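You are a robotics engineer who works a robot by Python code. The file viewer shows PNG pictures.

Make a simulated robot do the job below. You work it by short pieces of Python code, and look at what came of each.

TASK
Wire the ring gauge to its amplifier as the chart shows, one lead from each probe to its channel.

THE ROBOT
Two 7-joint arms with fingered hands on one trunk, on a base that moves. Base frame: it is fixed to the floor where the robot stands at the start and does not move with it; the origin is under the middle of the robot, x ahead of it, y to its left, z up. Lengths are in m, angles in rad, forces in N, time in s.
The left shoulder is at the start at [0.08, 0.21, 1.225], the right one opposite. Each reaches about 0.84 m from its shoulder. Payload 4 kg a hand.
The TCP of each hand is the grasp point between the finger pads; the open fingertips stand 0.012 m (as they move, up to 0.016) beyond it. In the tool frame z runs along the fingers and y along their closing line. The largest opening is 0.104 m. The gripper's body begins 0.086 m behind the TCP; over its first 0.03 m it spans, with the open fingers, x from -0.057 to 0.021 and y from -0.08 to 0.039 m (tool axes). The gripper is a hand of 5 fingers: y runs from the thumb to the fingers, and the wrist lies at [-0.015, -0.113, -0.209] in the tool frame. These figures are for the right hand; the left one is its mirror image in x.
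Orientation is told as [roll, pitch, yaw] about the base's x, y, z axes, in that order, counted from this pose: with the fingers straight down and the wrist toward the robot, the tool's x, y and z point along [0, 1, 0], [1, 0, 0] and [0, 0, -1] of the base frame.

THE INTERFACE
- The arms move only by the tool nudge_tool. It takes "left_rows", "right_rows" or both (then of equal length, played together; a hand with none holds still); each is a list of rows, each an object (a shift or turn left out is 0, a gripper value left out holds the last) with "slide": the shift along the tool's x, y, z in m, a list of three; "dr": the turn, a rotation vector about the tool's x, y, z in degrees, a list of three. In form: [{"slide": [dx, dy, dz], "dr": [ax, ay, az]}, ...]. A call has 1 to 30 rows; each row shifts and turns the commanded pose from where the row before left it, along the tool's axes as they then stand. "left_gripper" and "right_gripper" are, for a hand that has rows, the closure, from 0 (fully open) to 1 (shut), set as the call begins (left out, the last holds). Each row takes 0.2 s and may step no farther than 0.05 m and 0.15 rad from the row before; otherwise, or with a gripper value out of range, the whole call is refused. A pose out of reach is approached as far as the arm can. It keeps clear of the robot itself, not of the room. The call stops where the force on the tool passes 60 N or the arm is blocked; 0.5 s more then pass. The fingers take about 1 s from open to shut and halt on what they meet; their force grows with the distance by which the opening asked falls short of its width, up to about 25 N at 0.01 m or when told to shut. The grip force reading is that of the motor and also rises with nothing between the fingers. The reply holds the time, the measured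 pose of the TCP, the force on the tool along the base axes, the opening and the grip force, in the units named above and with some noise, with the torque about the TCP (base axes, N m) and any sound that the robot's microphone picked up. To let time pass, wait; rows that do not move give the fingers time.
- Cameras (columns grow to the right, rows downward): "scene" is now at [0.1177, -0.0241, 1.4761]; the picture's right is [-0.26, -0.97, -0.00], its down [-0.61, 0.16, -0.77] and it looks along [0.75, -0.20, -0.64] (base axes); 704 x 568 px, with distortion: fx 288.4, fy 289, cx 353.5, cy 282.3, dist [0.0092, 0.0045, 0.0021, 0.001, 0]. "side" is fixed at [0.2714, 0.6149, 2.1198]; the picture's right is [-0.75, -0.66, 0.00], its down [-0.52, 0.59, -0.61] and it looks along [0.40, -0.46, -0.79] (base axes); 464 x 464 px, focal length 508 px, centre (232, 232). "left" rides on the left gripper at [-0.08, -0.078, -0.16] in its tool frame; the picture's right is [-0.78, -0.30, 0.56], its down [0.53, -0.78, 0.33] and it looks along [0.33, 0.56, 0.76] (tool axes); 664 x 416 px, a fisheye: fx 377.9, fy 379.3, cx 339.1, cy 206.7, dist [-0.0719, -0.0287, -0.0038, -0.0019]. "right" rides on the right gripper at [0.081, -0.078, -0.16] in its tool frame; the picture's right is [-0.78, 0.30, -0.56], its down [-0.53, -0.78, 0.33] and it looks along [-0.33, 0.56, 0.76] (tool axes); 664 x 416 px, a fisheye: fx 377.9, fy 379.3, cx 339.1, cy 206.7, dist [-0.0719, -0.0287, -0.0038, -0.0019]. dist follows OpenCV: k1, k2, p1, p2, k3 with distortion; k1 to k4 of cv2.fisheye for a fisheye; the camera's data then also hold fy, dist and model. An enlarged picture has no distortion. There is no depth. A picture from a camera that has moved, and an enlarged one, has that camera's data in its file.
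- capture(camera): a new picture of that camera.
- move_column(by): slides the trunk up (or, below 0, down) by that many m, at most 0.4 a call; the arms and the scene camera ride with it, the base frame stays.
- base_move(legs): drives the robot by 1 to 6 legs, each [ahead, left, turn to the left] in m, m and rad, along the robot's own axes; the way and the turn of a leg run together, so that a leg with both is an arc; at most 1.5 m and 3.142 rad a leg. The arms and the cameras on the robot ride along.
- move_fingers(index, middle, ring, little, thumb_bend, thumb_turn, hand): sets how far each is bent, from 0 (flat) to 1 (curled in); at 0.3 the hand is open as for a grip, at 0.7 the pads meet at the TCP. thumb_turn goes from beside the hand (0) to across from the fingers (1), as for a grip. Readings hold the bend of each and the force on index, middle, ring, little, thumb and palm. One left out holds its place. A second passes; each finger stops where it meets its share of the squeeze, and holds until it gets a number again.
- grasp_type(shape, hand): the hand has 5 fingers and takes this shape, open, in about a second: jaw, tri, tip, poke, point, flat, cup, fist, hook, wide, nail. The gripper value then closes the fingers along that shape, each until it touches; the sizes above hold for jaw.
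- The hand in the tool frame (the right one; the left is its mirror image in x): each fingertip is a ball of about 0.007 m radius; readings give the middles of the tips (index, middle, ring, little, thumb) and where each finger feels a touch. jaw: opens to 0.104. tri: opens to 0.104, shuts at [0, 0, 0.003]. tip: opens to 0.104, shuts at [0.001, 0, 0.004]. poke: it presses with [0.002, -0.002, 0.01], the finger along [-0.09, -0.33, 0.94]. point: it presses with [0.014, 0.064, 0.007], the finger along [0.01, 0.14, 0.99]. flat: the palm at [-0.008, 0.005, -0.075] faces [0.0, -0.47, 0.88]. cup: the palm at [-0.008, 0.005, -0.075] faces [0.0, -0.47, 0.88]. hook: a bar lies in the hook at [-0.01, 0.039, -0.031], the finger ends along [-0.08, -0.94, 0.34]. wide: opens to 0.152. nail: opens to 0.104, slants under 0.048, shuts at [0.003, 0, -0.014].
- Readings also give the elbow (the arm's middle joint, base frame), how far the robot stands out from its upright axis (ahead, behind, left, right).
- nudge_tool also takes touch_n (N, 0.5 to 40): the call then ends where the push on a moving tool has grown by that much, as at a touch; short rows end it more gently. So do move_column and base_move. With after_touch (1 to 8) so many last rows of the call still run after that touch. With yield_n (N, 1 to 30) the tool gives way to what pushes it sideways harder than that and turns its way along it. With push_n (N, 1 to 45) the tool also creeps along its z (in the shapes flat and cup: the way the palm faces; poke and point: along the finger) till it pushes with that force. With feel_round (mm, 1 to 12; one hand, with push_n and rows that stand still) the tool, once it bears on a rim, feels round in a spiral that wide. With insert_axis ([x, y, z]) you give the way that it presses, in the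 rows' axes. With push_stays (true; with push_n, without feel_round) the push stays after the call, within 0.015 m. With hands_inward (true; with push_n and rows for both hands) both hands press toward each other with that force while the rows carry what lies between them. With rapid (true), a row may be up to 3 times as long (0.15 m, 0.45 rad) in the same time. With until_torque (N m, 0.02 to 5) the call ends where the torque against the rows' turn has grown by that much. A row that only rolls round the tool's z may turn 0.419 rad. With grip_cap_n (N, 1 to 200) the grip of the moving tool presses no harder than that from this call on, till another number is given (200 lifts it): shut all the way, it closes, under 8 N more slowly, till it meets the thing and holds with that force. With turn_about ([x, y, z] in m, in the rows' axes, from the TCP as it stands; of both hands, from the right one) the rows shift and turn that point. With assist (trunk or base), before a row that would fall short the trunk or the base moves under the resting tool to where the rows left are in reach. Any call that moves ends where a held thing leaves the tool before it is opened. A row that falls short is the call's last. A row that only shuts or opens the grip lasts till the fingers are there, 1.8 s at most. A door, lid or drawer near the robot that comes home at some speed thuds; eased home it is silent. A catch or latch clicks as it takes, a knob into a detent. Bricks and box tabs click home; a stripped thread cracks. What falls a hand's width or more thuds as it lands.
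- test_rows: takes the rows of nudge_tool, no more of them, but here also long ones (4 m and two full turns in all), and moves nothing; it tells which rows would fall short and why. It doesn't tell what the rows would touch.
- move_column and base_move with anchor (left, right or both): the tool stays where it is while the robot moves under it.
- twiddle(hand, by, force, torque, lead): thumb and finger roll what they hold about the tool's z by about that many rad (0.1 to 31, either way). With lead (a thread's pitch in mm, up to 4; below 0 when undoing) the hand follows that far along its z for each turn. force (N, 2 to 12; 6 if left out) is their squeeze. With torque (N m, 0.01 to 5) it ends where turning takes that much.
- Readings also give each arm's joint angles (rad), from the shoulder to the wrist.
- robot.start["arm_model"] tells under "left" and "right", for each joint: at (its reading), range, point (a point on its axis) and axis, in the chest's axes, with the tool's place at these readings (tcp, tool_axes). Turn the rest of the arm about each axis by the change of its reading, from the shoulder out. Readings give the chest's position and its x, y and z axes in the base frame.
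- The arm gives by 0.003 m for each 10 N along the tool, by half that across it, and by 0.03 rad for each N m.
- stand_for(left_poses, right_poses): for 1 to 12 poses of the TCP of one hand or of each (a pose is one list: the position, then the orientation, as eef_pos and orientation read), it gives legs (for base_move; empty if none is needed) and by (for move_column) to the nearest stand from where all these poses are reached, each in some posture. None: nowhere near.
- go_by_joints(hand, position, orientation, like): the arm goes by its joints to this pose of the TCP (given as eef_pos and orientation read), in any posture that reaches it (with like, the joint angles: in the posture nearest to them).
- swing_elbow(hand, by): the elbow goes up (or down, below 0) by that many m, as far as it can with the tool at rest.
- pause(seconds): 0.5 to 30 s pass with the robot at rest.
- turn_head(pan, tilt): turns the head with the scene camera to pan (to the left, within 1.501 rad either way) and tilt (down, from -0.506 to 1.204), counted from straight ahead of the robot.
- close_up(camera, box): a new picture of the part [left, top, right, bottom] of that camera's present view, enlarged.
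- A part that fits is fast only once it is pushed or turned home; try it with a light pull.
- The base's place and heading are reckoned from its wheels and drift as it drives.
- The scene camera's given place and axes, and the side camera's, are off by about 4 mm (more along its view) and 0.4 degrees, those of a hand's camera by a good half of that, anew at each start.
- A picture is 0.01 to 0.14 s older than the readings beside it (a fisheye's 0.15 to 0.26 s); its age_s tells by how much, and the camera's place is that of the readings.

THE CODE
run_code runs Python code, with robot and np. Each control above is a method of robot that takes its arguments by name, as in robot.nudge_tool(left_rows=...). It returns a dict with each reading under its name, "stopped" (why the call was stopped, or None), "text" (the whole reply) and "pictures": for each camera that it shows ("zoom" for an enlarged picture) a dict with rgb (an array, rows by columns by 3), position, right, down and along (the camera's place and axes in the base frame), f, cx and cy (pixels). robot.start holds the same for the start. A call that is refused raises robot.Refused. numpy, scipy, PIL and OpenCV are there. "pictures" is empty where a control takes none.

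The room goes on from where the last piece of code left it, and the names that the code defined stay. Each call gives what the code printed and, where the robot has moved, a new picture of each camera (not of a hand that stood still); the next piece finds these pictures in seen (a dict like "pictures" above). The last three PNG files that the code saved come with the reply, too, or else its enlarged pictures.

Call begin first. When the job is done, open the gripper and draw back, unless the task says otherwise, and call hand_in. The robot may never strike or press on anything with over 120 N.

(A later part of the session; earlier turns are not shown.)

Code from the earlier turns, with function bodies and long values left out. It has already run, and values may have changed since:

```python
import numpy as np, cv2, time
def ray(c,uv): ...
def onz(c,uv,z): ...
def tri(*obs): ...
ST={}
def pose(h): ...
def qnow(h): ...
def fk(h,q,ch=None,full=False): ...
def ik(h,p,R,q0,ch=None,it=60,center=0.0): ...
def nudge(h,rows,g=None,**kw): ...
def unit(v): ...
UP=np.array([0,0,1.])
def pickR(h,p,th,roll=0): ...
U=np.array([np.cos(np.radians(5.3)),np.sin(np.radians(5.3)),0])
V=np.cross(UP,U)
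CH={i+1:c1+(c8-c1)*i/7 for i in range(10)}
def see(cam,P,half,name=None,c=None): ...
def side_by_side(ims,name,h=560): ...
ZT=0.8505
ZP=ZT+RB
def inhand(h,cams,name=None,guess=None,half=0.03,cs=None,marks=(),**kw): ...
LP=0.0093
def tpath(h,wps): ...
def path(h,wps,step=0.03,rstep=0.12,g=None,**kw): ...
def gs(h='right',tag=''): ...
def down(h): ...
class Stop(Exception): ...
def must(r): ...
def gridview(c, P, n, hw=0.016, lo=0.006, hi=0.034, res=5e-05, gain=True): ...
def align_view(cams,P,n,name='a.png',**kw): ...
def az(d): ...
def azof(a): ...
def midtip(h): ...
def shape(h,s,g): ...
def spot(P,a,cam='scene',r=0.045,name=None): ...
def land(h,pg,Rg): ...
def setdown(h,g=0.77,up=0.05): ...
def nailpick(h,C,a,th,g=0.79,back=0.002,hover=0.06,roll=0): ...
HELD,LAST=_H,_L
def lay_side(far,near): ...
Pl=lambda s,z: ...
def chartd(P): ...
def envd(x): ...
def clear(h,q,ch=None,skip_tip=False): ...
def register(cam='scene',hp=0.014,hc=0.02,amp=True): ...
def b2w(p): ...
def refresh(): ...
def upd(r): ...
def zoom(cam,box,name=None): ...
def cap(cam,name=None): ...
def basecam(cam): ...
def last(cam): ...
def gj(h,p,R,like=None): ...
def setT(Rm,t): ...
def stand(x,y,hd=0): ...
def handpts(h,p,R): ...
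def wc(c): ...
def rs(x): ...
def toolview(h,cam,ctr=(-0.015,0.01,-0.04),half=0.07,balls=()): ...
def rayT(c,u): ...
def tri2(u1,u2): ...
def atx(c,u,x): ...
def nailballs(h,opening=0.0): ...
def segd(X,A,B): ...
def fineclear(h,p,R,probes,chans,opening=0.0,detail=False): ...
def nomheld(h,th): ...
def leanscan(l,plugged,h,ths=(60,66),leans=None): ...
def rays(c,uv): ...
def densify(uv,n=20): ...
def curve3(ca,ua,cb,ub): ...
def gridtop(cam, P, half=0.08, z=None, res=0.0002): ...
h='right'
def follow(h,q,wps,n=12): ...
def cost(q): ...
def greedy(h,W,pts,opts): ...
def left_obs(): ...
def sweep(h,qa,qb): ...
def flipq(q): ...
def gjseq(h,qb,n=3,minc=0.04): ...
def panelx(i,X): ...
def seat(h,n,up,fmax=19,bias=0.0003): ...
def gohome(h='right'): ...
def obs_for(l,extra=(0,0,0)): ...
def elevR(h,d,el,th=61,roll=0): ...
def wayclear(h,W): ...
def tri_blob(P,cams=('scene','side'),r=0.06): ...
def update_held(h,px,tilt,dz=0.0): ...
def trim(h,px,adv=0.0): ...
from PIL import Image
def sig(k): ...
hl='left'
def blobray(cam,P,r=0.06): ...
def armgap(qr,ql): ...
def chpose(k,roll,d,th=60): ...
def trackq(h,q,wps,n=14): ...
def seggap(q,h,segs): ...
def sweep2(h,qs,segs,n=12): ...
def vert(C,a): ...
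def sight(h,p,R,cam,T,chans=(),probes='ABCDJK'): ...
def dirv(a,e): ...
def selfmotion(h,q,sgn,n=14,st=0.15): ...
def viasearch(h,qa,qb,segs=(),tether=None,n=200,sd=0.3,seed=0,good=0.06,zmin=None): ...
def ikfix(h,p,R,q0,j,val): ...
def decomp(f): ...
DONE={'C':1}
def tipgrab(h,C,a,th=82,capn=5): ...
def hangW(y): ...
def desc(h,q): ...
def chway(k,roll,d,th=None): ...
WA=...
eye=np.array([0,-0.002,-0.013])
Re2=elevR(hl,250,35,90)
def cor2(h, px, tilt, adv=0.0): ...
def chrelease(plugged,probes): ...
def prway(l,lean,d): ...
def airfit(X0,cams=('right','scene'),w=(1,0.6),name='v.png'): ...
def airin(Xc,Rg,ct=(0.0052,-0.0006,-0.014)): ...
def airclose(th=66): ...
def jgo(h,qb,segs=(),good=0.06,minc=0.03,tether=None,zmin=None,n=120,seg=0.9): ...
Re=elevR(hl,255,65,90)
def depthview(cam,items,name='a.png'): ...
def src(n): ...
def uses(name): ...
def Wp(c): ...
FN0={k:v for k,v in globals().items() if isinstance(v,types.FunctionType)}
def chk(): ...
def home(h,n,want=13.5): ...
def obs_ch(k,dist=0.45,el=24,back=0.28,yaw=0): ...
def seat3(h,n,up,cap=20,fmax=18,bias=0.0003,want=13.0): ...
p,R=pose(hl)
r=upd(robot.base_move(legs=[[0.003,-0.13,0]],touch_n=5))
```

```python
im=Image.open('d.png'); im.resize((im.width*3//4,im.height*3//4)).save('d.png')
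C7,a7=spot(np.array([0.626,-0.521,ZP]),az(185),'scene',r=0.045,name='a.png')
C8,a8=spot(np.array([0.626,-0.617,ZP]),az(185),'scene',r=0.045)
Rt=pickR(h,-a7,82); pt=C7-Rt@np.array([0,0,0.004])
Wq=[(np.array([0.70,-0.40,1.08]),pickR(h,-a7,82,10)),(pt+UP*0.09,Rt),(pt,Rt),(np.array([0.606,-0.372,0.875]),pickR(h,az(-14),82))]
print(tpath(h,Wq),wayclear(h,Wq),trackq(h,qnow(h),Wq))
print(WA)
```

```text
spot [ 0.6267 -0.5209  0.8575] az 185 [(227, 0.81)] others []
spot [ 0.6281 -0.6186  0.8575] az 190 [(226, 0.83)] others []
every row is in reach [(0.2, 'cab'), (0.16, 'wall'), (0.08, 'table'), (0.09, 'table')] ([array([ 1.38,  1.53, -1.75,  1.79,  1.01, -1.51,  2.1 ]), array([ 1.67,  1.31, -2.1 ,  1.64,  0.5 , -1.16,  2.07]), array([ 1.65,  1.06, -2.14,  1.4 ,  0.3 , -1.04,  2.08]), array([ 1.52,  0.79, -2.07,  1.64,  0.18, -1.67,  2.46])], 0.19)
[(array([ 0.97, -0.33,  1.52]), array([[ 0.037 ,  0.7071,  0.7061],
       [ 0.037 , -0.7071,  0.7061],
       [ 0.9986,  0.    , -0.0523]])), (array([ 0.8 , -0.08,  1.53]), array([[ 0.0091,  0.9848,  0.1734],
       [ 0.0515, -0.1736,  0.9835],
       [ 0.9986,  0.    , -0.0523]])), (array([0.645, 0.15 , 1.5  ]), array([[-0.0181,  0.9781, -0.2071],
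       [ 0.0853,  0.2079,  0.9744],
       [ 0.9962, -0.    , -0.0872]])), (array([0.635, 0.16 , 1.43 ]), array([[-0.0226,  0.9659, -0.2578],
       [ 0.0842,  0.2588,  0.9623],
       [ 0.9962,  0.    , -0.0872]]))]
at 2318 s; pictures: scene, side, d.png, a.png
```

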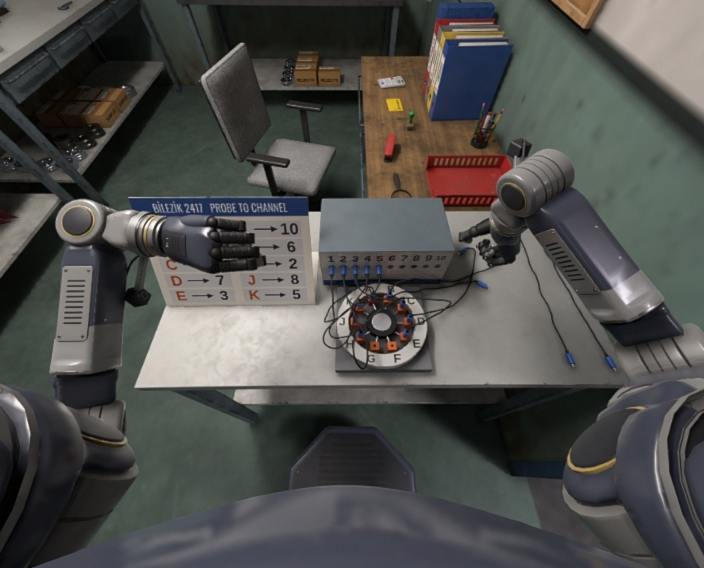

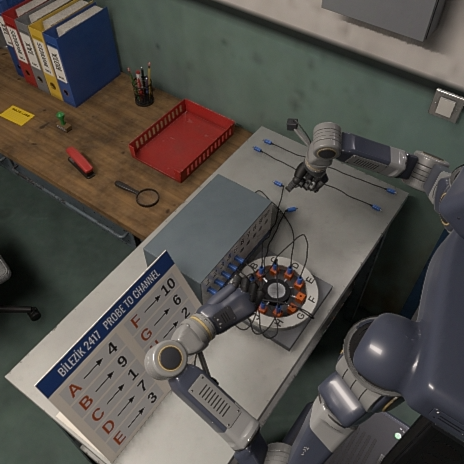

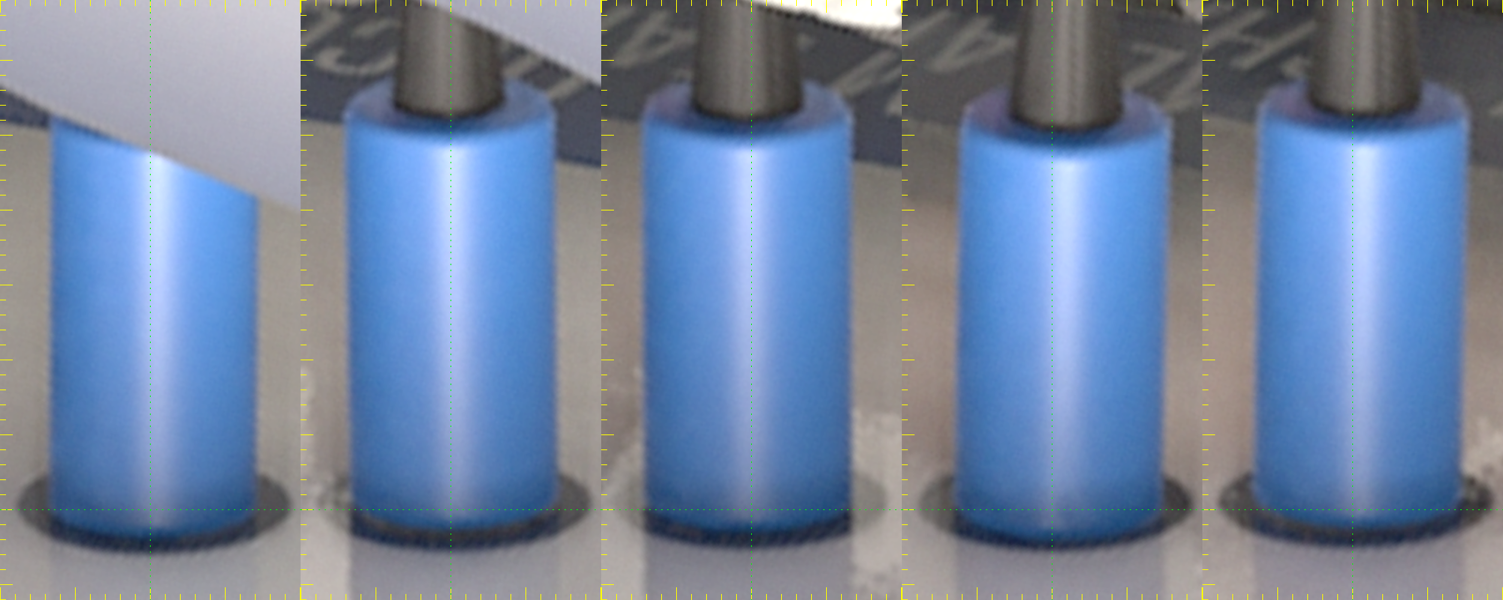

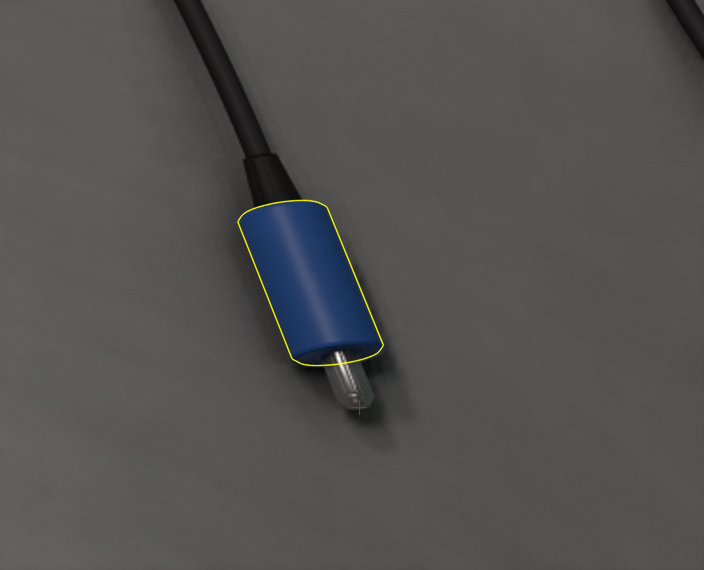

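```python
must(path(h,Wq[:1],step=0.035)); shape(h,'tip',0.77)
pt=C7-Rt@midtip(h)
must(path(h,[(pt+UP*0.09,Rt),(pt+UP*0.016,Rt)],step=0.03))
basecam('right'); C7,a7=spot(C7,a7,'right',r=0.035,name='a.png')
print(clear(h,qnow(h),skip_tip=True))
```

```text
right at [ 0.6994 -0.399   1.0795] err mm 1.3 F [-0.06 -0.41 -0.8 ] gap 0.02 q [ 1.4   1.23 -1.52  1.8   0.76 -1.74  1.92] stop: None
right at [ 0.6267 -0.5232  0.8768] err mm 1.6 F [ 0.2   1.02 -0.8 ] gap 0.0239 q [ 1.75  0.98 -2.01  1.46  0.24 -1.11  1.92] stop: None
spot [ 0.6277 -0.5194  0.8575] az 184 [(161, 0.66)] others []
(0.059, 'table', 2)
at 2325 s; pictures: scene, right, side, a.png
```

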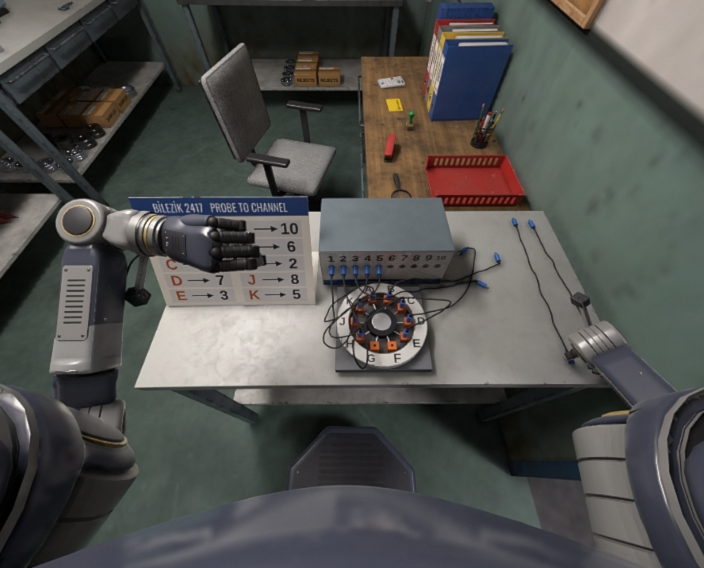

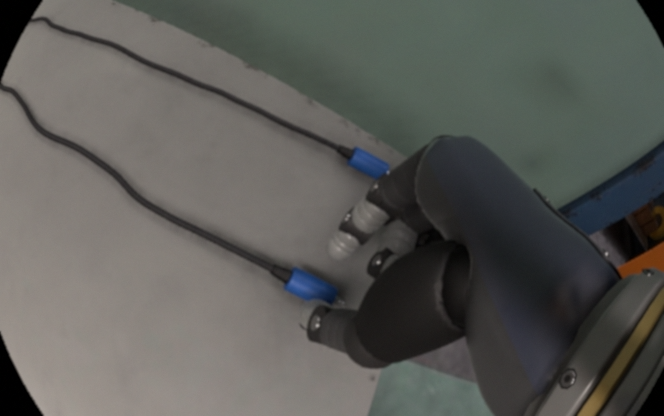

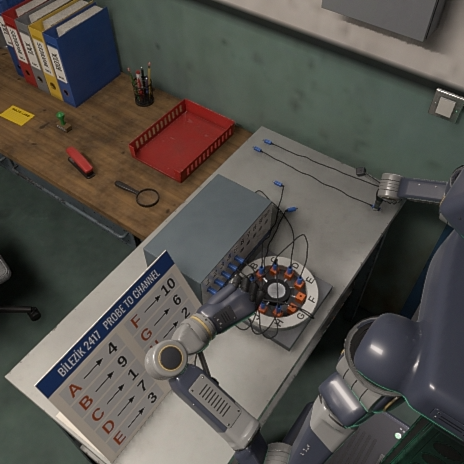

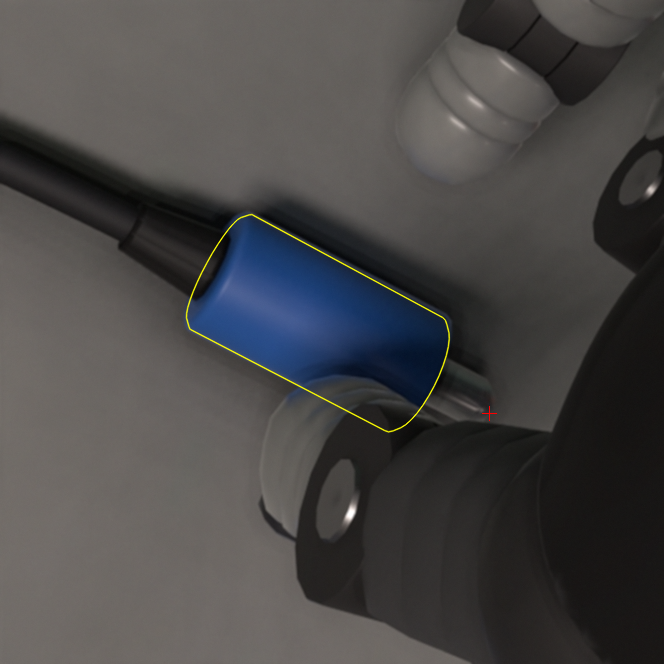

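```python
c_=basecam('right'); cr=see('right',np.array([0.68,-0.63,ZT]),0.07); Image.fromarray(cr['rgb']).save('b.png')
tipgrab(h,C7,-a7)
p,R=pose(h); Rd=pickR(h,az(-14),82)
must(path(h,[(p+UP*0.012,R),(np.array([0.606,-0.372,p[2]+0.012]),Rd)],step=0.025,rstep=0.14)); gs(h,'moved')
Cs=setdown(h); print(Cs)
p,R=pose(h); must(path(h,[(p+UP*0.15+np.array([0.05,0,0]),R)],step=0.035))
basecam('side'); C7,a7=spot(np.array([Cs[0],Cs[1],ZP]),az(166),'side',r=0.045,name='a.png')
```

```text
landed tips z 0.8594 0.8606 [0.0, 0.0, 0.1, 0.1, 0.0, 0.1] touch
shut gap 0.0093 f [5.0, 0.0, 0.0, 0.1, 8.0, 0.0] tips [0.0017 0.013  0.0038] [-0.0002 -0.012   0.0031] touch [[0.0003, 0.0077, 0.004], None, None, None, [-0.001, -0.009, 0.0067]] 
right at [ 0.6046 -0.372   0.8726] err mm 2.6 F [-0.63  0.24  0.1 ] gap 0.0093 q [ 1.63  0.64 -2.01  1.64  0.01 -1.7   2.32] stop: None
moved gap 0.0093 f [4.8, 0.1, 0.0, 0.0, 4.6, 0.0] tips [0.0017 0.013  0.0038] [-0.0002 -0.012   0.0031] touch [[0.0004, 0.008, 0.0042], None, None, None, [-0.0003, -0.0055, 0.0047]] 
[ 0.6077 -0.3716  0.8586]
right at [ 0.6583 -0.3713  1.0623] err mm 2.5 F [ 0.42 -0.16 -0.3 ] gap 0.0228 q [ 1.25  1.24 -1.69  1.88  0.73 -2.02  2.49] stop: None
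spot [ 0.6067 -0.3742  0.8575] az 167 [(308, 0.81)] others []
at 2338 s; pictures: scene, right, side, b.png, a.png
```

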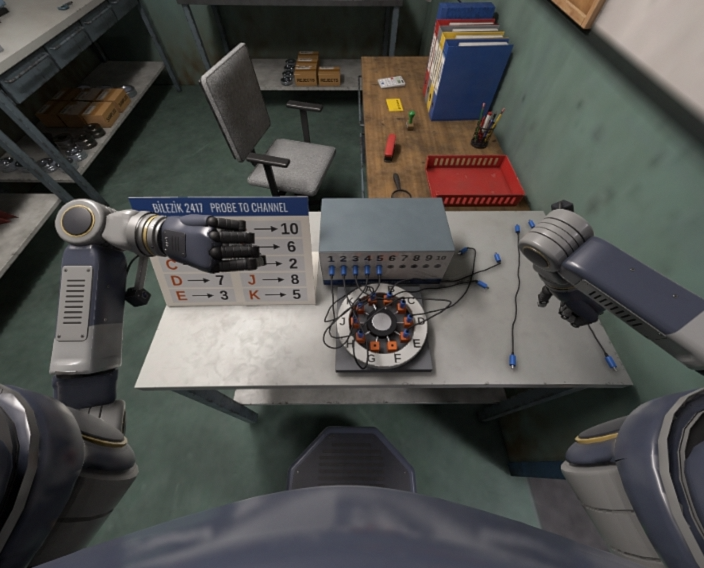

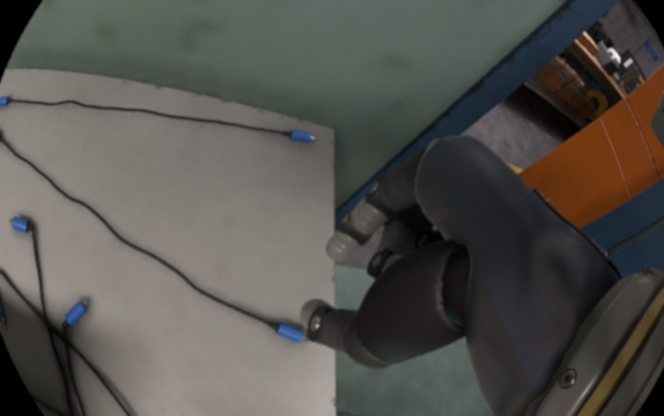

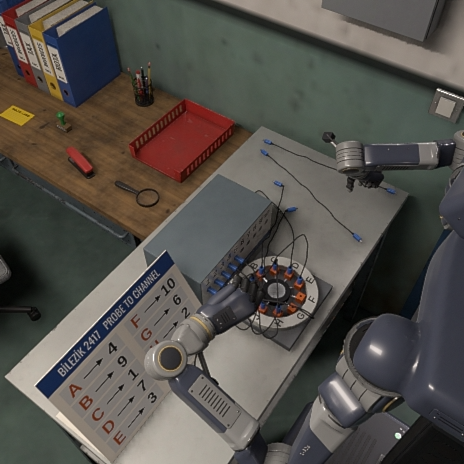

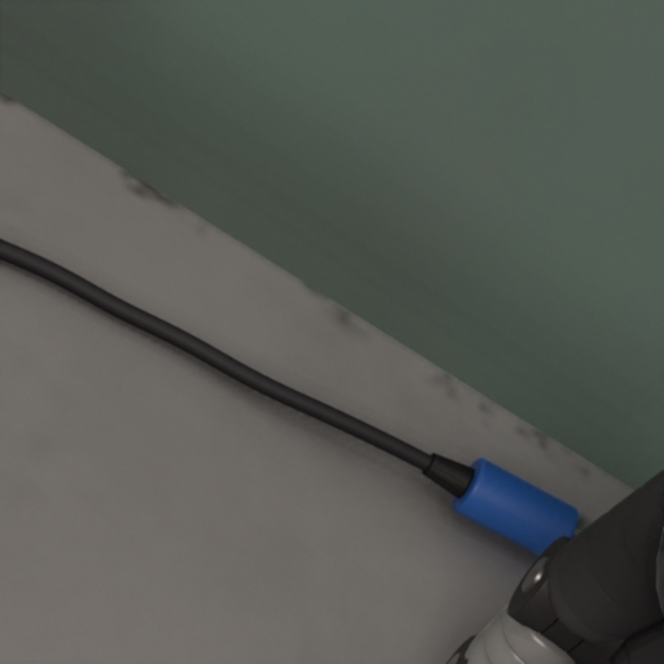

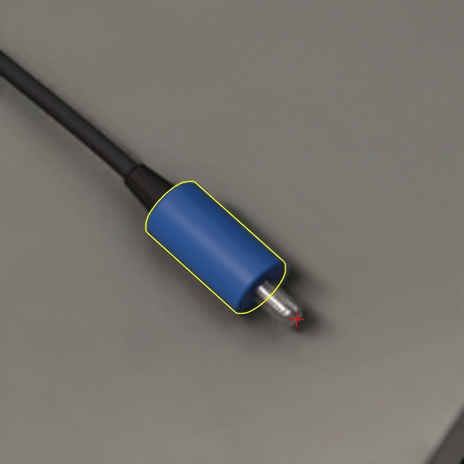

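```python
src('onz'); src('nailballs'); src('handpts')
cs=basecam('side'); cl=basecam('left'); crr=basecam('right')
print('edge',onz(cr,np.array([10.,96.]),ZT),onz(cr,np.array([620.,480.]),ZT))
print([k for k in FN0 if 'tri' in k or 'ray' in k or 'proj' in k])
```

```text
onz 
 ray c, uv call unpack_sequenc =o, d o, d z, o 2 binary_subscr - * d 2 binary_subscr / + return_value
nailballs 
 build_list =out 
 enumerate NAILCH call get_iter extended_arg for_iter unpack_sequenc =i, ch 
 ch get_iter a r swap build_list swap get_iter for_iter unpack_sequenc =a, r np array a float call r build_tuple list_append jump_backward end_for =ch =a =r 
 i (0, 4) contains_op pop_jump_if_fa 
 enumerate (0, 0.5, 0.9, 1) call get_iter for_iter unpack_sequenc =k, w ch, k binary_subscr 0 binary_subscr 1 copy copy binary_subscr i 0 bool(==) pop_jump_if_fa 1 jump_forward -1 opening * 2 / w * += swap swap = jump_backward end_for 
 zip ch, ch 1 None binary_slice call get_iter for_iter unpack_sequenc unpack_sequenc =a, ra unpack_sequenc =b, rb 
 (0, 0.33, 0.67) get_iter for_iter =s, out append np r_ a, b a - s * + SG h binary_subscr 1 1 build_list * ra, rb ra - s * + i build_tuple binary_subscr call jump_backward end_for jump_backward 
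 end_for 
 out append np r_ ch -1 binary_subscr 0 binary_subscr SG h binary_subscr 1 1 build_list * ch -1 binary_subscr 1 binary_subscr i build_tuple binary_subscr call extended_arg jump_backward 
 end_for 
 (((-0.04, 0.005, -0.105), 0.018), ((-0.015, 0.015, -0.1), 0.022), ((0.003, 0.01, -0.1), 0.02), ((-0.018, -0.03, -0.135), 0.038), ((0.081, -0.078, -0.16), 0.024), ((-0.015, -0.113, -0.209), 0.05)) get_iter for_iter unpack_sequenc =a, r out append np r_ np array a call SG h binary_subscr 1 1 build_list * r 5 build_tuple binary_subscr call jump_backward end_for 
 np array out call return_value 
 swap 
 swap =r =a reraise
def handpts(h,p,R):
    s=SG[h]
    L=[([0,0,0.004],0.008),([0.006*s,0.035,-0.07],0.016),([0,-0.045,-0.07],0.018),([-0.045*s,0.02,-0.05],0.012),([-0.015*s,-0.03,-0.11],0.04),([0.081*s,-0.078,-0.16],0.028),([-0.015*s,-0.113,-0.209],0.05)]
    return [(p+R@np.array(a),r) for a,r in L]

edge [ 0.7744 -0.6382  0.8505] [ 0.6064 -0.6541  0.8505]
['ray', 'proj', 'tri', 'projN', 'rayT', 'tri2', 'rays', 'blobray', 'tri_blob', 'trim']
at 2338 s; pictures: none, as the robot has not moved
```

```python
print([n for n in ('tri','tri2','rays','ray')]); src('tri')
za=see('side',np.array([0.55,-0.67,1.1]),0.12); zb=see('left',np.array([0.55,-0.67,1.1]),0.12)
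side_by_side([za['rgb'],zb['rgb']],'a.png',h=464); print(za['rgb'].shape,zb['rgb'].shape)
Rk=pickR(h,az(5),85,-35); tipc=np.array([0.002,-0.002,0.003])
P0=np.array([0.637,-0.638,ZT+0.009])
Wq=[(P0+np.array([0,0.06,0.10])-Rk@tipc,Rk),(P0+UP*0.03-Rk@tipc,Rk),(P0-Rk@tipc,Rk),(P0+np.array([0.0,0.09,0])-Rk@tipc,Rk)]
print(tpath(h,Wq),trackq(h,qnow(h),Wq))
print([np.round(x[0],3) for x in handpts(h,*Wq[2])])
```

```text
['tri', 'tri2', 'rays', 'ray']
tri 
 np zeros (3, 3) call =A np zeros 3 call =b build_list =rs 
 obs get_iter for_iter unpack_sequenc =c, uv 
 ray c, uv call unpack_sequenc =o, d np eye 3 call np outer d, d call - =M, A M += =A, b M, o @ += =b, rs append o, M build_tuple call jump_backward 
 end_for 
 np linalg solve A, b call =P 
 P, rs get_iter o M swap build_list swap get_iter for_iter unpack_sequenc =o, M round float np linalg norm M, P o - @ call call 4 call list_append jump_backward end_for swap =M =o build_tuple return_value 
 swap 
 swap =M =o reraise
(464, 464, 3) (664, 664, 3)
every row is in reach ([array([ 1.59,  1.03, -2.14,  1.46, -0.24, -1.5 ,  2.2 ]), array([ 1.64,  0.74, -1.83,  1.06, -0.6 , -1.13,  2.11]), array([ 1.4 ,  0.33, -0.88,  0.92, -1.26, -0.78,  1.93]), array([ 0.9 ,  0.07, -0.32,  1.13, -1.45, -0.84,  1.87])], 0.08)
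[array([ 0.635, -0.64 ,  0.86 ]), array([ 0.634, -0.627,  0.941]), array([ 0.622, -0.562,  0.894]), array([ 0.585, -0.633,  0.912]), array([ 0.603, -0.554,  0.934]), array([ 0.687, -0.474,  0.955]), array([ 0.583, -0.431,  0.968])]
at 2338 s; pictures: scene, side, a.png
```

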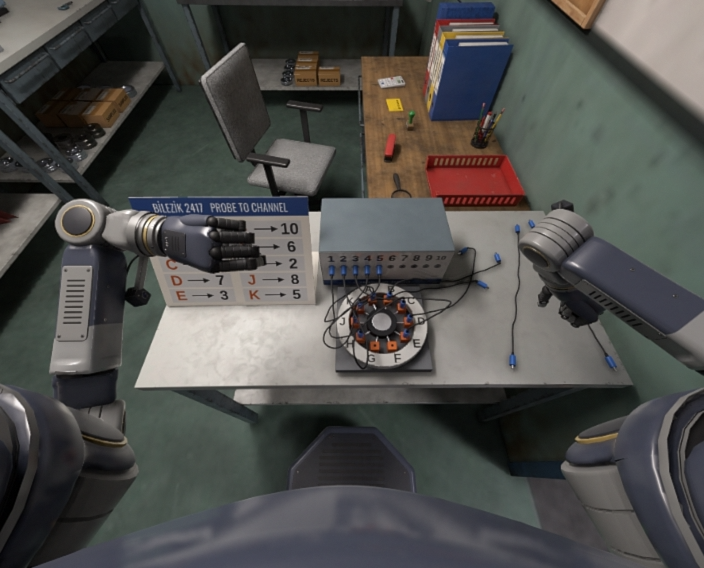

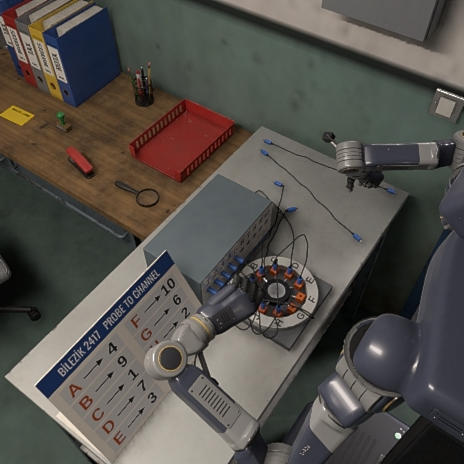

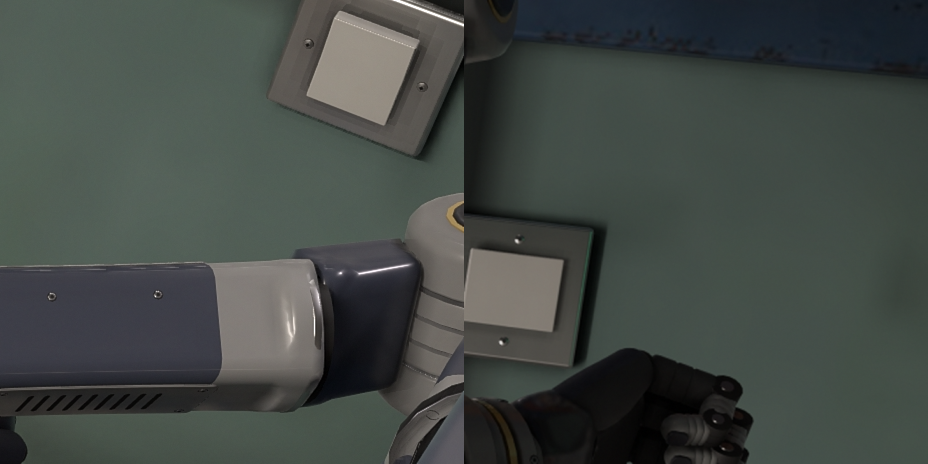

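```python
k_=664/464
print(tri([(za,np.array([309.,44.])),(zb,np.array([38.5*k_,342*k_]))]), tri([(za,np.array([422.,87.])),(zb,np.array([54.5*k_,240*k_]))]))
```

```text
Traceback (most recent call last):
  File "code379", line 2, in <module>
    print(tri([(za,np.array([309.,44.])),(zb,np.array([38.5*k_,342*k_]))]), tri([(za,np.array([422.,87.])),(zb,np.array([54.5*k_,240*k_]))]))
          ~~~^^^^^^^^^^^^^^^^^^^^^^^^^^^^^^^^^^^^^^^^^^^^^^^^^^^^^^^^^^^^^
ValueError: setting an array element with a sequence. The requested array has an inhomogeneous shape after 1 dimensions. The detected shape was (2,) + inhomogeneous part.
at 2338 s; pictures: none, as the robot has not moved
```

```python
def tri3(obs):
    A=np.zeros((3,3)); b=np.zeros(3); L=[]
    for c_,uv in obs:
        o,d=ray(c_,np.array(uv,float)); d=unit(d); M=np.eye(3)-np.outer(d,d); A+=M; b+=M@o; L.append((o,M))
    P=np.linalg.solve(A,b); return P,[round(float(np.linalg.norm(M@(P-o))),4) for o,M in L]
print(tri3([(za,(309,44)),(zb,(38.5*k_,342*k_))]), tri3([(za,(422,87)),(zb,(54.5*k_,240*k_))]))
```

```text
(array([ 0.614 , -0.6903,  1.1906]), [0.0004, 0.0004]) (array([ 0.5519, -0.6965,  1.1908]), [0.0008, 0.0008])
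at 2338 s; pictures: none, as the robot has not moved
```

```python
Rt=pickR(h,-a8,82,-5); pt=C8-Rt@midtip(h)
Wq=[(pt+np.array([0,0.04,0.12]),Rt),(pt+UP*0.05,Rt),(pt+UP*0.016,Rt)]
print(tpath(h,Wq+[(pt,Rt)]),trackq(h,qnow(h),Wq),[np.round(x[0][1]-x[1],3) for x in handpts(h,pt,Rt)])
must(path(h,Wq[:1],step=0.035)); must(path(h,Wq[1:],step=0.01,touch_n=3)); print(ST['right_elbow'])
basecam('right'); C8,a8=spot(C8,a8,'right',r=0.035,name='a.png')
```

```text
every row is in reach ([array([ 1.72,  1.4 , -2.1 ,  1.59,  0.5 , -1.01,  1.95]), array([ 1.71,  1.2 , -2.07,  1.29,  0.38, -0.85,  1.86]), array([ 1.71,  1.07, -2.01,  1.19,  0.28, -0.81,  1.81])], 0.11) [np.float64(-0.627), np.float64(-0.664), np.float64(-0.588), np.float64(-0.655), np.float64(-0.625), np.float64(-0.545), np.float64(-0.548)]
right at [ 0.6279 -0.5793  0.9809] err mm 1.0 F [-0.44  0.36  0.2 ] gap 0.0226 q [ 1.73  1.4  -2.09  1.6   0.49 -1.02  1.94] stop: None
right at [ 0.627  -0.6192  0.8754] err mm 1.4 F [ 0.56 -0.65 -1.  ] gap 0.0226 q [ 1.66  1.16 -2.15  1.2   0.33 -0.78  1.96] stop: None
[ 0.316 -0.474  1.248]
spot [ 0.6295 -0.6165  0.8575] az 188 [(161, 0.61)] others []
at 2345 s; pictures: scene, right, side, a.png
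```

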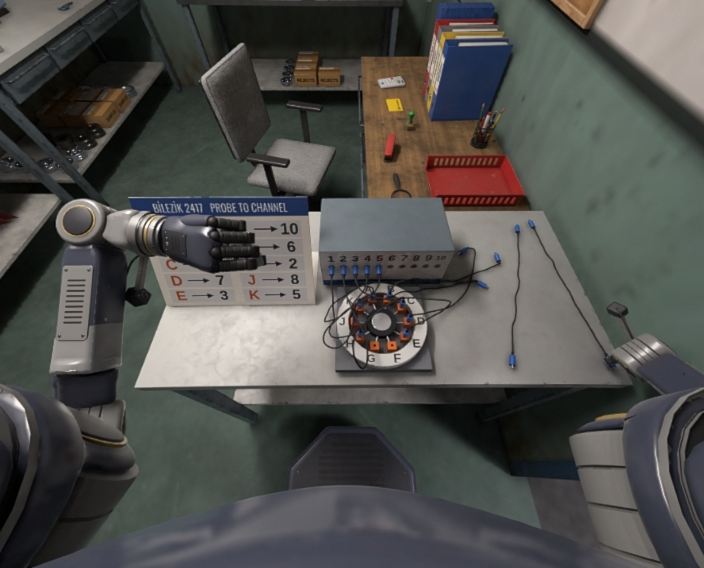

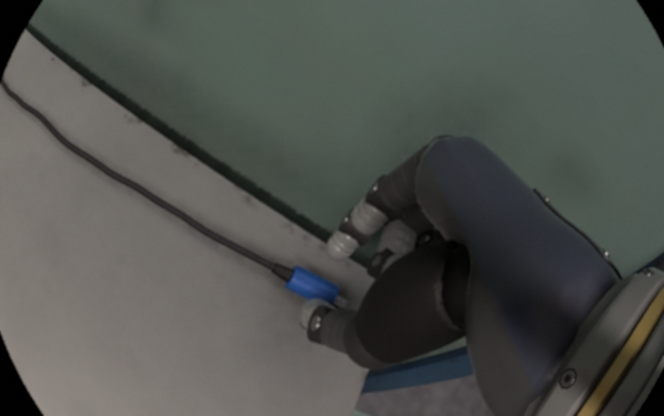

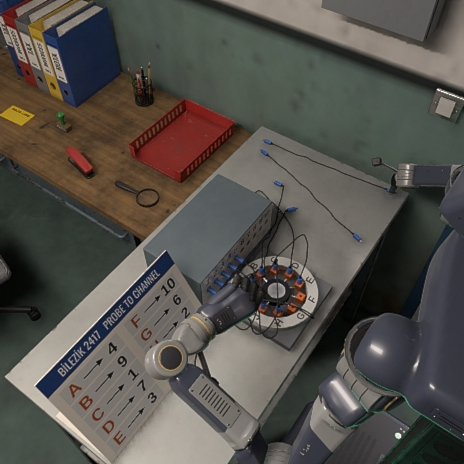

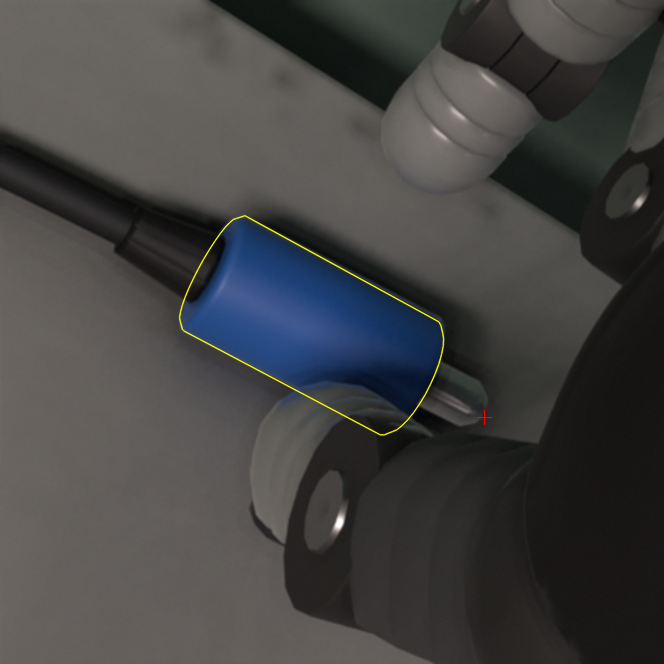

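```python
Rt=pickR(h,-a8,82,-2); pt=C8-Rt@midtip(h); z=land(h,pt,Rt)
if z>C8[2]+0.005: raise Stop('landed high')
nudge(h,[{}]*5,g=1.0,grip_cap_n=5,push_n=3,insert_axis=down(h)); gs(h,'shut')
if ST[h+'_finger_gap']<0.004: raise Stop('empty')
p,R=pose(h); Rd=pickR(h,az(-14),82)
must(path(h,[(p+UP*0.012+V*0.003,R),(np.array([0.62,-0.46,p[2]+0.012]),Rd)],step=0.025,rstep=0.14)); gs(h,'moved')
Cs=setdown(h); print(Cs)
p,R=pose(h); must(path(h,[(np.array([0.70,-0.36,1.08]),R)],step=0.035))
basecam('side'); C8,a8=spot(np.array([Cs[0],Cs[1],ZP]),az(166),'side',r=0.04); C7,a7=spot(C7,a7,'side',r=0.04)
```

```text
landed tips z 0.8604 0.8595 [0.0, 0.0, 0.0, 0.0, 0.1, 0.0] touch
shut gap 0.0052 f [6.2, 0.0, 0.1, 0.0, 6.9, 0.0] tips [0.0007 0.0097 0.0051] [-0.0006 -0.0142  0.0034] touch [[0.0011, 0.0049, 0.0054], None, None, None, [0.0001, -0.0093, 0.0049]] 
right at [ 0.6193 -0.4602  0.8747] err mm 0.8 F [ 0.07  0.31 -0.4 ] gap 0.0045 q [ 1.54  0.98 -2.06  1.51  0.34 -1.46  2.39] stop: None
moved gap 0.0045 f [5.6, 0.0, 0.1, 0.1, 5.5, 0.0] tips [0.0007 0.0097 0.0051] [-0.0006 -0.0142  0.0034] touch [[0.0013, 0.0052, 0.0053], None, None, None, [0.0002, -0.0089, 0.0049]] 
[ 0.6207 -0.4605  0.8599]
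right at [ 0.6996 -0.3598  1.0802] err mm 0.4 F [-0.11  0.09 -0.7 ] gap 0.022 q [ 1.1   1.38 -1.66  1.74  0.88 -1.98  2.52] stop: None
spot [ 0.6171 -0.4607  0.8575] az 167 [(305, 0.81)] others []
spot [ 0.6068 -0.3742  0.8575] az 167 [(312, 0.81)] others []
at 2359 s; pictures: scene, right, side, 3307_zoom.png, 3309_zoom.png
```

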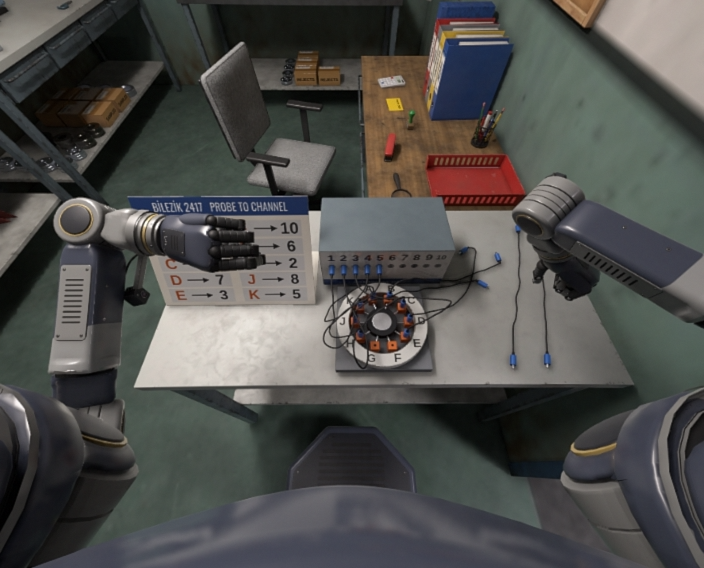

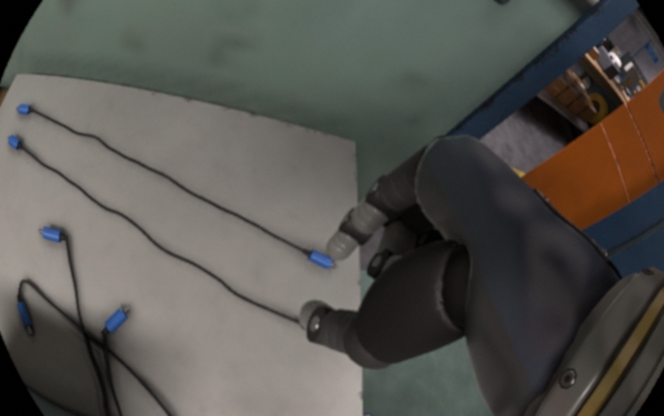

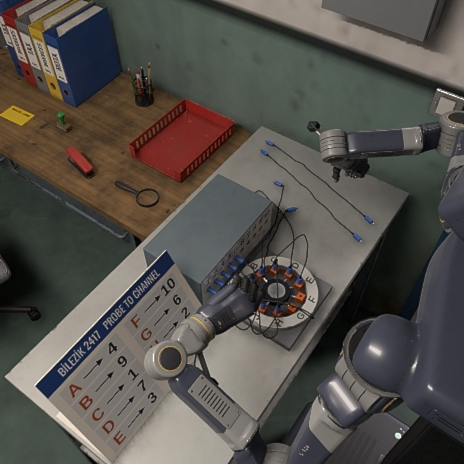

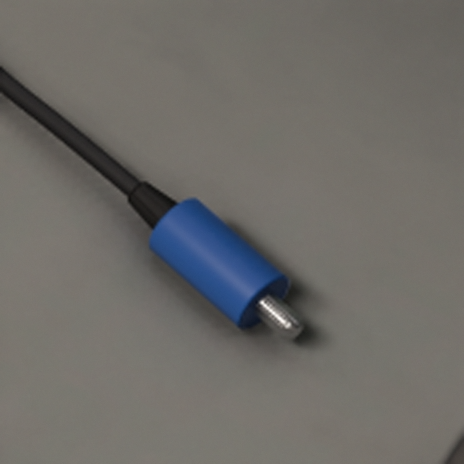

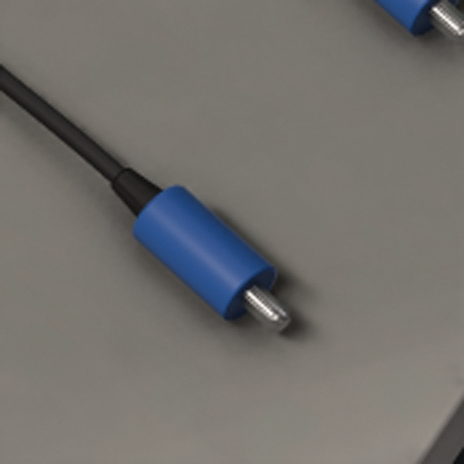

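```python
for th in (63,68,73):
    HELD[h]=nomheld(h,th); print(th,[(ro,fineclear(h,*chway(6,ro,-LP),'ABCDEHJK',[1,2,3,4,5],0.0,True)[:3]) for ro in (25,32)])
Rp=pickR(h,a7,64); pp=C7-Rp@midtip(h)
Wq=[(np.array([0.70,-0.34,1.05]),pickR(h,az(40),75)),(np.array([0.66,-0.35,1.02]),pickR(h,az(105),70)),(pp+UP*0.12,Rp)]
print(tpath(h,Wq+[(pp,Rp)]),wayclear(h,Wq),trackq(h,qnow(h),Wq+[(pp,Rp)]))
must(path(h,Wq,step=0.035,rstep=0.14))
shape(h,'nail',0.79)
basecam('right'); C7,a7=spot(C7,a7,'right',r=0.035)
nailpick(h,C7,a7,64,back=0.003)
nudge(h,[{}]*3,g=1.0,grip_cap_n=14); gs(h)
basecam('right'); inhand(h,['right'],'v.png')
```

```text
63 [(25, [(0.0057, 5, 4), (0.0069, 'amp', 0), (0.0148, 'B', 3)]), (32, [(0.0069, 'amp', 0), (0.0088, 5, 4), (0.0142, 'B', 3)])]
68 [(25, [(0.0062, 5, 4), (0.0066, 'amp', 0), (0.0194, 'B', 3)]), (32, [(0.0066, 'amp', 0), (0.0093, 5, 4), (0.0189, 'B', 3)])]
73 [(25, [(0.0063, 'amp', 0), (0.0066, 5, 4), (0.024, 'B', 3)]), (32, [(0.0063, 'amp', 0), (0.0097, 5, 4), (0.0236, 'B', 3)])]
right hand would fall short: row 2 (row 2: the arm would meet the robot's body; short by 0.022 m and 0.471 rad; another posture of the arm reaches the last pose; with assist the robot looks for a place from which the rows are in reach) [(0.23, 'amp'), (0.16, 'cab'), (0.12, 'wall')] ([array([ 1.54,  1.38, -1.92,  2.04,  0.54, -1.17,  1.83]), array([ 1.46,  1.81, -2.45,  1.62,  0.06,  0.45,  1.83]), array([ 1.32,  1.32, -1.94,  1.  , -0.93,  1.56,  1.6 ]), array([ 1.15,  1.02, -1.79,  0.57, -1.16,  1.56,  1.38])], 0.04)
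NOT MOVED: right hand would fall short: row 2 (row 2: the arm would meet the robot's body; short by 0.022 m and 0.471 rad; another posture of the arm reaches the last pose; with assist the robot looks for a place from which the rows are in reach)
Traceback (most recent call last):
  File "code383", line 6, in <module>
    must(path(h,Wq,step=0.035,rstep=0.14))
    ~~~~^^^^^^^^^^^^^^^^^^^^^^^^^^^^^^^^^^
Stop: None
at 2359 s; pictures: scene, side
```

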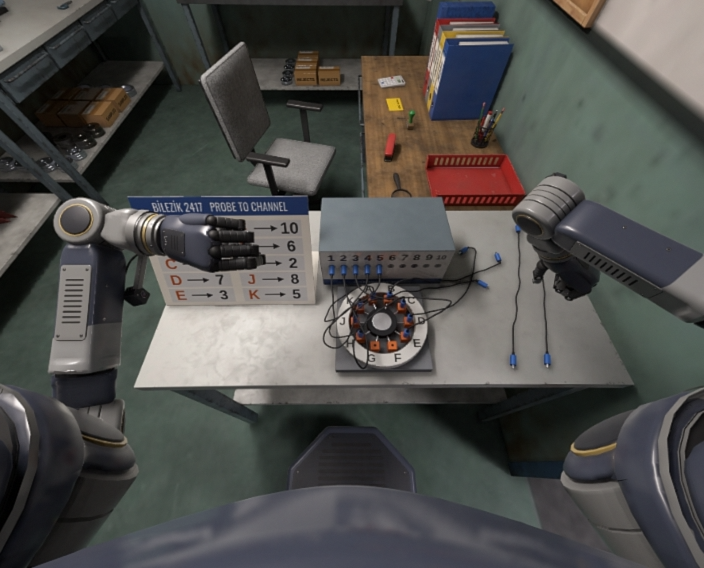

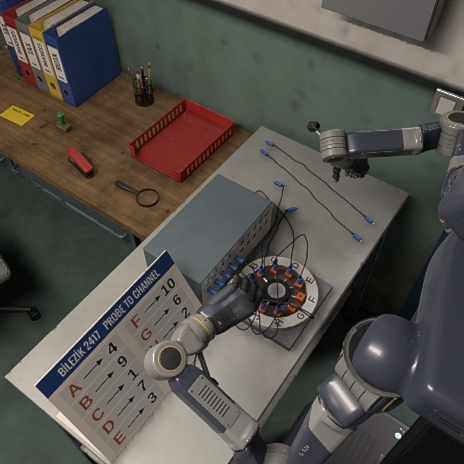

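```python
QH=np.array([1.65,0.75,-1.35,1.82,1.37,-1.57,-0.89])
print(fk(h,QH)[0],azof(fk(h,QH)[1][:,0]))
ph=pp+UP*0.16+np.array([0.02,0.02,0]); qb,e=ik(h,ph,Rp,QH); print(qb,e,clear(h,qb),sweep2(h,[qnow(h),qb],[]))
for t in np.linspace(0,1,6):
    q=qnow(h)+(qb-qnow(h))*t; print(np.round(q,2),np.round(fk(h,q)[0],3),clear(h,q))
print(trackq(h,qb,[(pp,Rp)]+hangW(-0.38)+WA))
```

```text
[ 0.6305 -0.2605  1.0394] 149.31873673686712
[ 1.2925  1.0419 -1.2843  1.0664  1.6702 -1.9016 -1.2997] 1.428119900430781e-06 (0.131, 'wall', 9) [((0.129, 'cab', 9), np.float64(0.373), None)]
[ 1.1   1.38 -1.66  1.74  0.88 -1.98  2.52] [ 0.698 -0.36   1.083] (0.146, 'cab', 7)
[ 1.14  1.31 -1.59  1.61  1.04 -1.96  1.76] [ 0.662 -0.345  1.057] (0.163, 'cab', 7)
[ 1.18  1.24 -1.51  1.47  1.2  -1.95  0.99] [ 0.631 -0.335  1.053] (0.16, 'cab', 8)
[ 1.22  1.18 -1.44  1.34  1.36 -1.93  0.23] [ 0.614 -0.339  1.052] (0.153, 'cab', 8)
[ 1.25  1.11 -1.36  1.2   1.51 -1.92 -0.54] [ 0.612 -0.349  1.041] (0.132, 'cab', 9)
[ 1.29  1.04 -1.28  1.07  1.67 -1.9  -1.3 ] [ 0.629 -0.354  1.021] (0.131, 'wall', 9)
([array([ 1.16,  0.96, -1.59,  0.57,  1.77, -1.62, -1.74]), array([ 1.5 ,  0.97, -1.37,  1.03,  1.87, -1.53, -0.78]), array([ 1.4 ,  0.75, -0.66,  1.39,  1.51, -1.42,  0.2 ]), array([ 0.95,  0.78, -0.34,  1.45,  0.98, -0.98,  0.86]), array([ 0.59,  1.07, -0.22,  1.08,  0.49, -0.65,  1.3 ]), array([ 0.64,  1.34, -0.16,  1.16,  0.8 , -1.03,  1.21]), array([ 0.62,  1.26, -0.37,  1.7 ,  1.22, -1.21,  1.49]), array([ 0.27,  1.32, -0.67,  1.95,  1.02, -1.09,  1.88]), array([ 0.26,  1.04, -0.75,  2.03,  0.94, -1.01,  1.73])], 0.18)
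at 2359 s; pictures: none, as the robot has not moved
```

```python
qa=qnow(h)
for t in (0.33,0.66,1.0):
    q=qa+(qb-qa)*t; must(gj(h,*fk(h,q),q))
shape(h,'nail',0.79)
print(tpath(h,[(pp+UP*0.06,Rp),(pp,Rp)]))
```

```text
right gj [ 0.6404 -0.3375  1.0528] q [ 1.17  1.4  -1.68  1.54  1.3  -1.83  1.32] elbow [ 0.456 -0.468  1.307] stop None
right gj [ 0.6108 -0.3435  1.0499] q [ 1.24  1.19 -1.46  1.31  1.45 -1.9   0.  ] elbow [ 0.429 -0.46   1.241] stop None
right gj [ 0.6287 -0.3559  1.0212] q [ 1.31  1.06 -1.32  1.08  1.71 -1.88 -1.3 ] elbow [ 0.406 -0.445  1.207] stop None
every row is in reach
at 2368 s; pictures: scene, right, side
```

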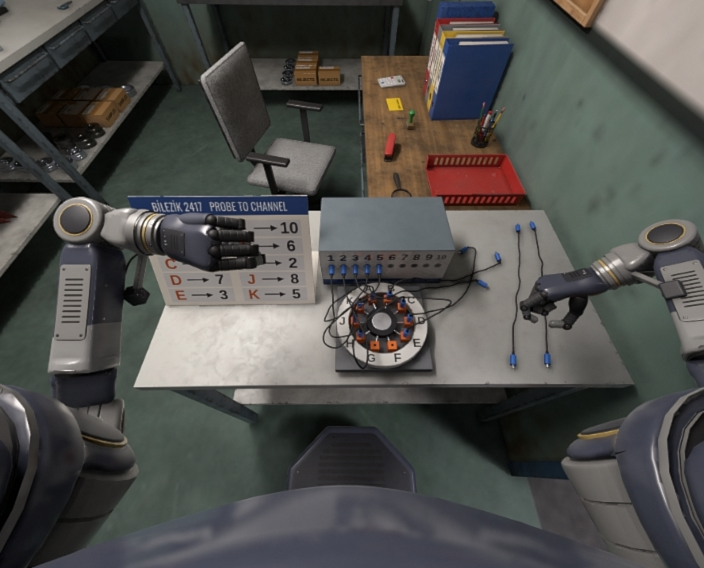

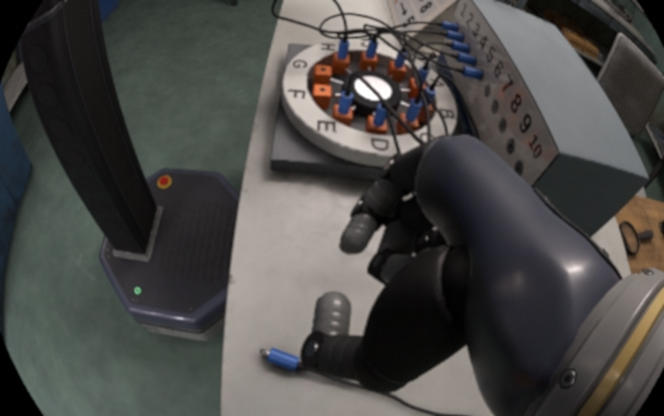

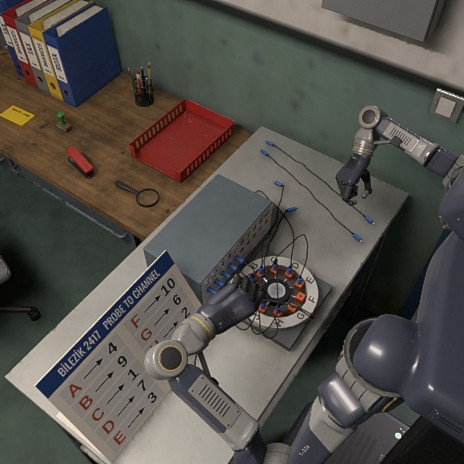

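```python
basecam('right'); C7,a7=spot(C7,a7,'right',r=0.035)
nailpick(h,C7,a7,64,back=0.003)
nudge(h,[{}]*3,g=1.0,grip_cap_n=14); gs(h)
basecam('right'); inhand(h,['right'],'v.png')
print(Re,Re2,eye)
```

```text
spot [ 0.6094 -0.3735  0.8575] az 167 [(198, 0.98)] others []
right at [ 0.6079 -0.3724  0.8577] err mm 1.6 F [0.28 1.23 0.3 ] gap 0.0228 q [ 1.17  0.91 -1.45  0.59  1.63 -1.65 -1.73] stop: None
refine [ 0.6106 -0.3739  0.8575] az 167 [(165, 0.76)] shift mm 1.3
landed tips z 0.8573 0.8581 [0.1, 0.1, 0.1, 0.0, 0.7, 0.1] touch
shut gap 0.0099 f [6.4, 0.1, 0.1, 0.0, 5.2, 0.0] tips [ 0.0042  0.011  -0.0142] [ 0.003  -0.0143 -0.0154] touch [[0.0033, 0.0077, -0.0116], None, None, None, [0.0031, -0.0076, -0.0143]] 
lift gap 0.0073 f [10.9, 0.0, 0.0, 0.0, 10.8, 0.0] tips [ 0.004   0.0105 -0.0124] [ 0.0033 -0.0128 -0.0151] touch [[0.0026, 0.0049, -0.0126], None, None, None, [0.0021, -0.0081, -0.0142]] 
 gap 0.0067 f [12.9, 0.1, 0.0, 0.0, 12.7, 0.0] tips [ 0.0033  0.01   -0.0129] [ 0.0033 -0.0128 -0.0151] touch [[0.0024, 0.0053, -0.0129], None, None, None, [0.0028, -0.0072, -0.0142]] 
in hand [ 0.0046 -0.0015 -0.009 ] [ 0.9103 -0.0482  0.4112] theta 65.7 [(92, 0.98)] offs mm [array([0., 0., 0.])]
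[[ 0.1094  0.9659 -0.2346]
 [ 0.4082 -0.2588 -0.8754]
 [-0.9063 -0.     -0.4226]] [[ 0.2802  0.9397 -0.1962]
 [ 0.7698 -0.342  -0.539 ]
 [-0.5736  0.     -0.8192]] [ 0.    -0.002 -0.013]
at 2379 s; pictures: scene, right, side, v.png
```

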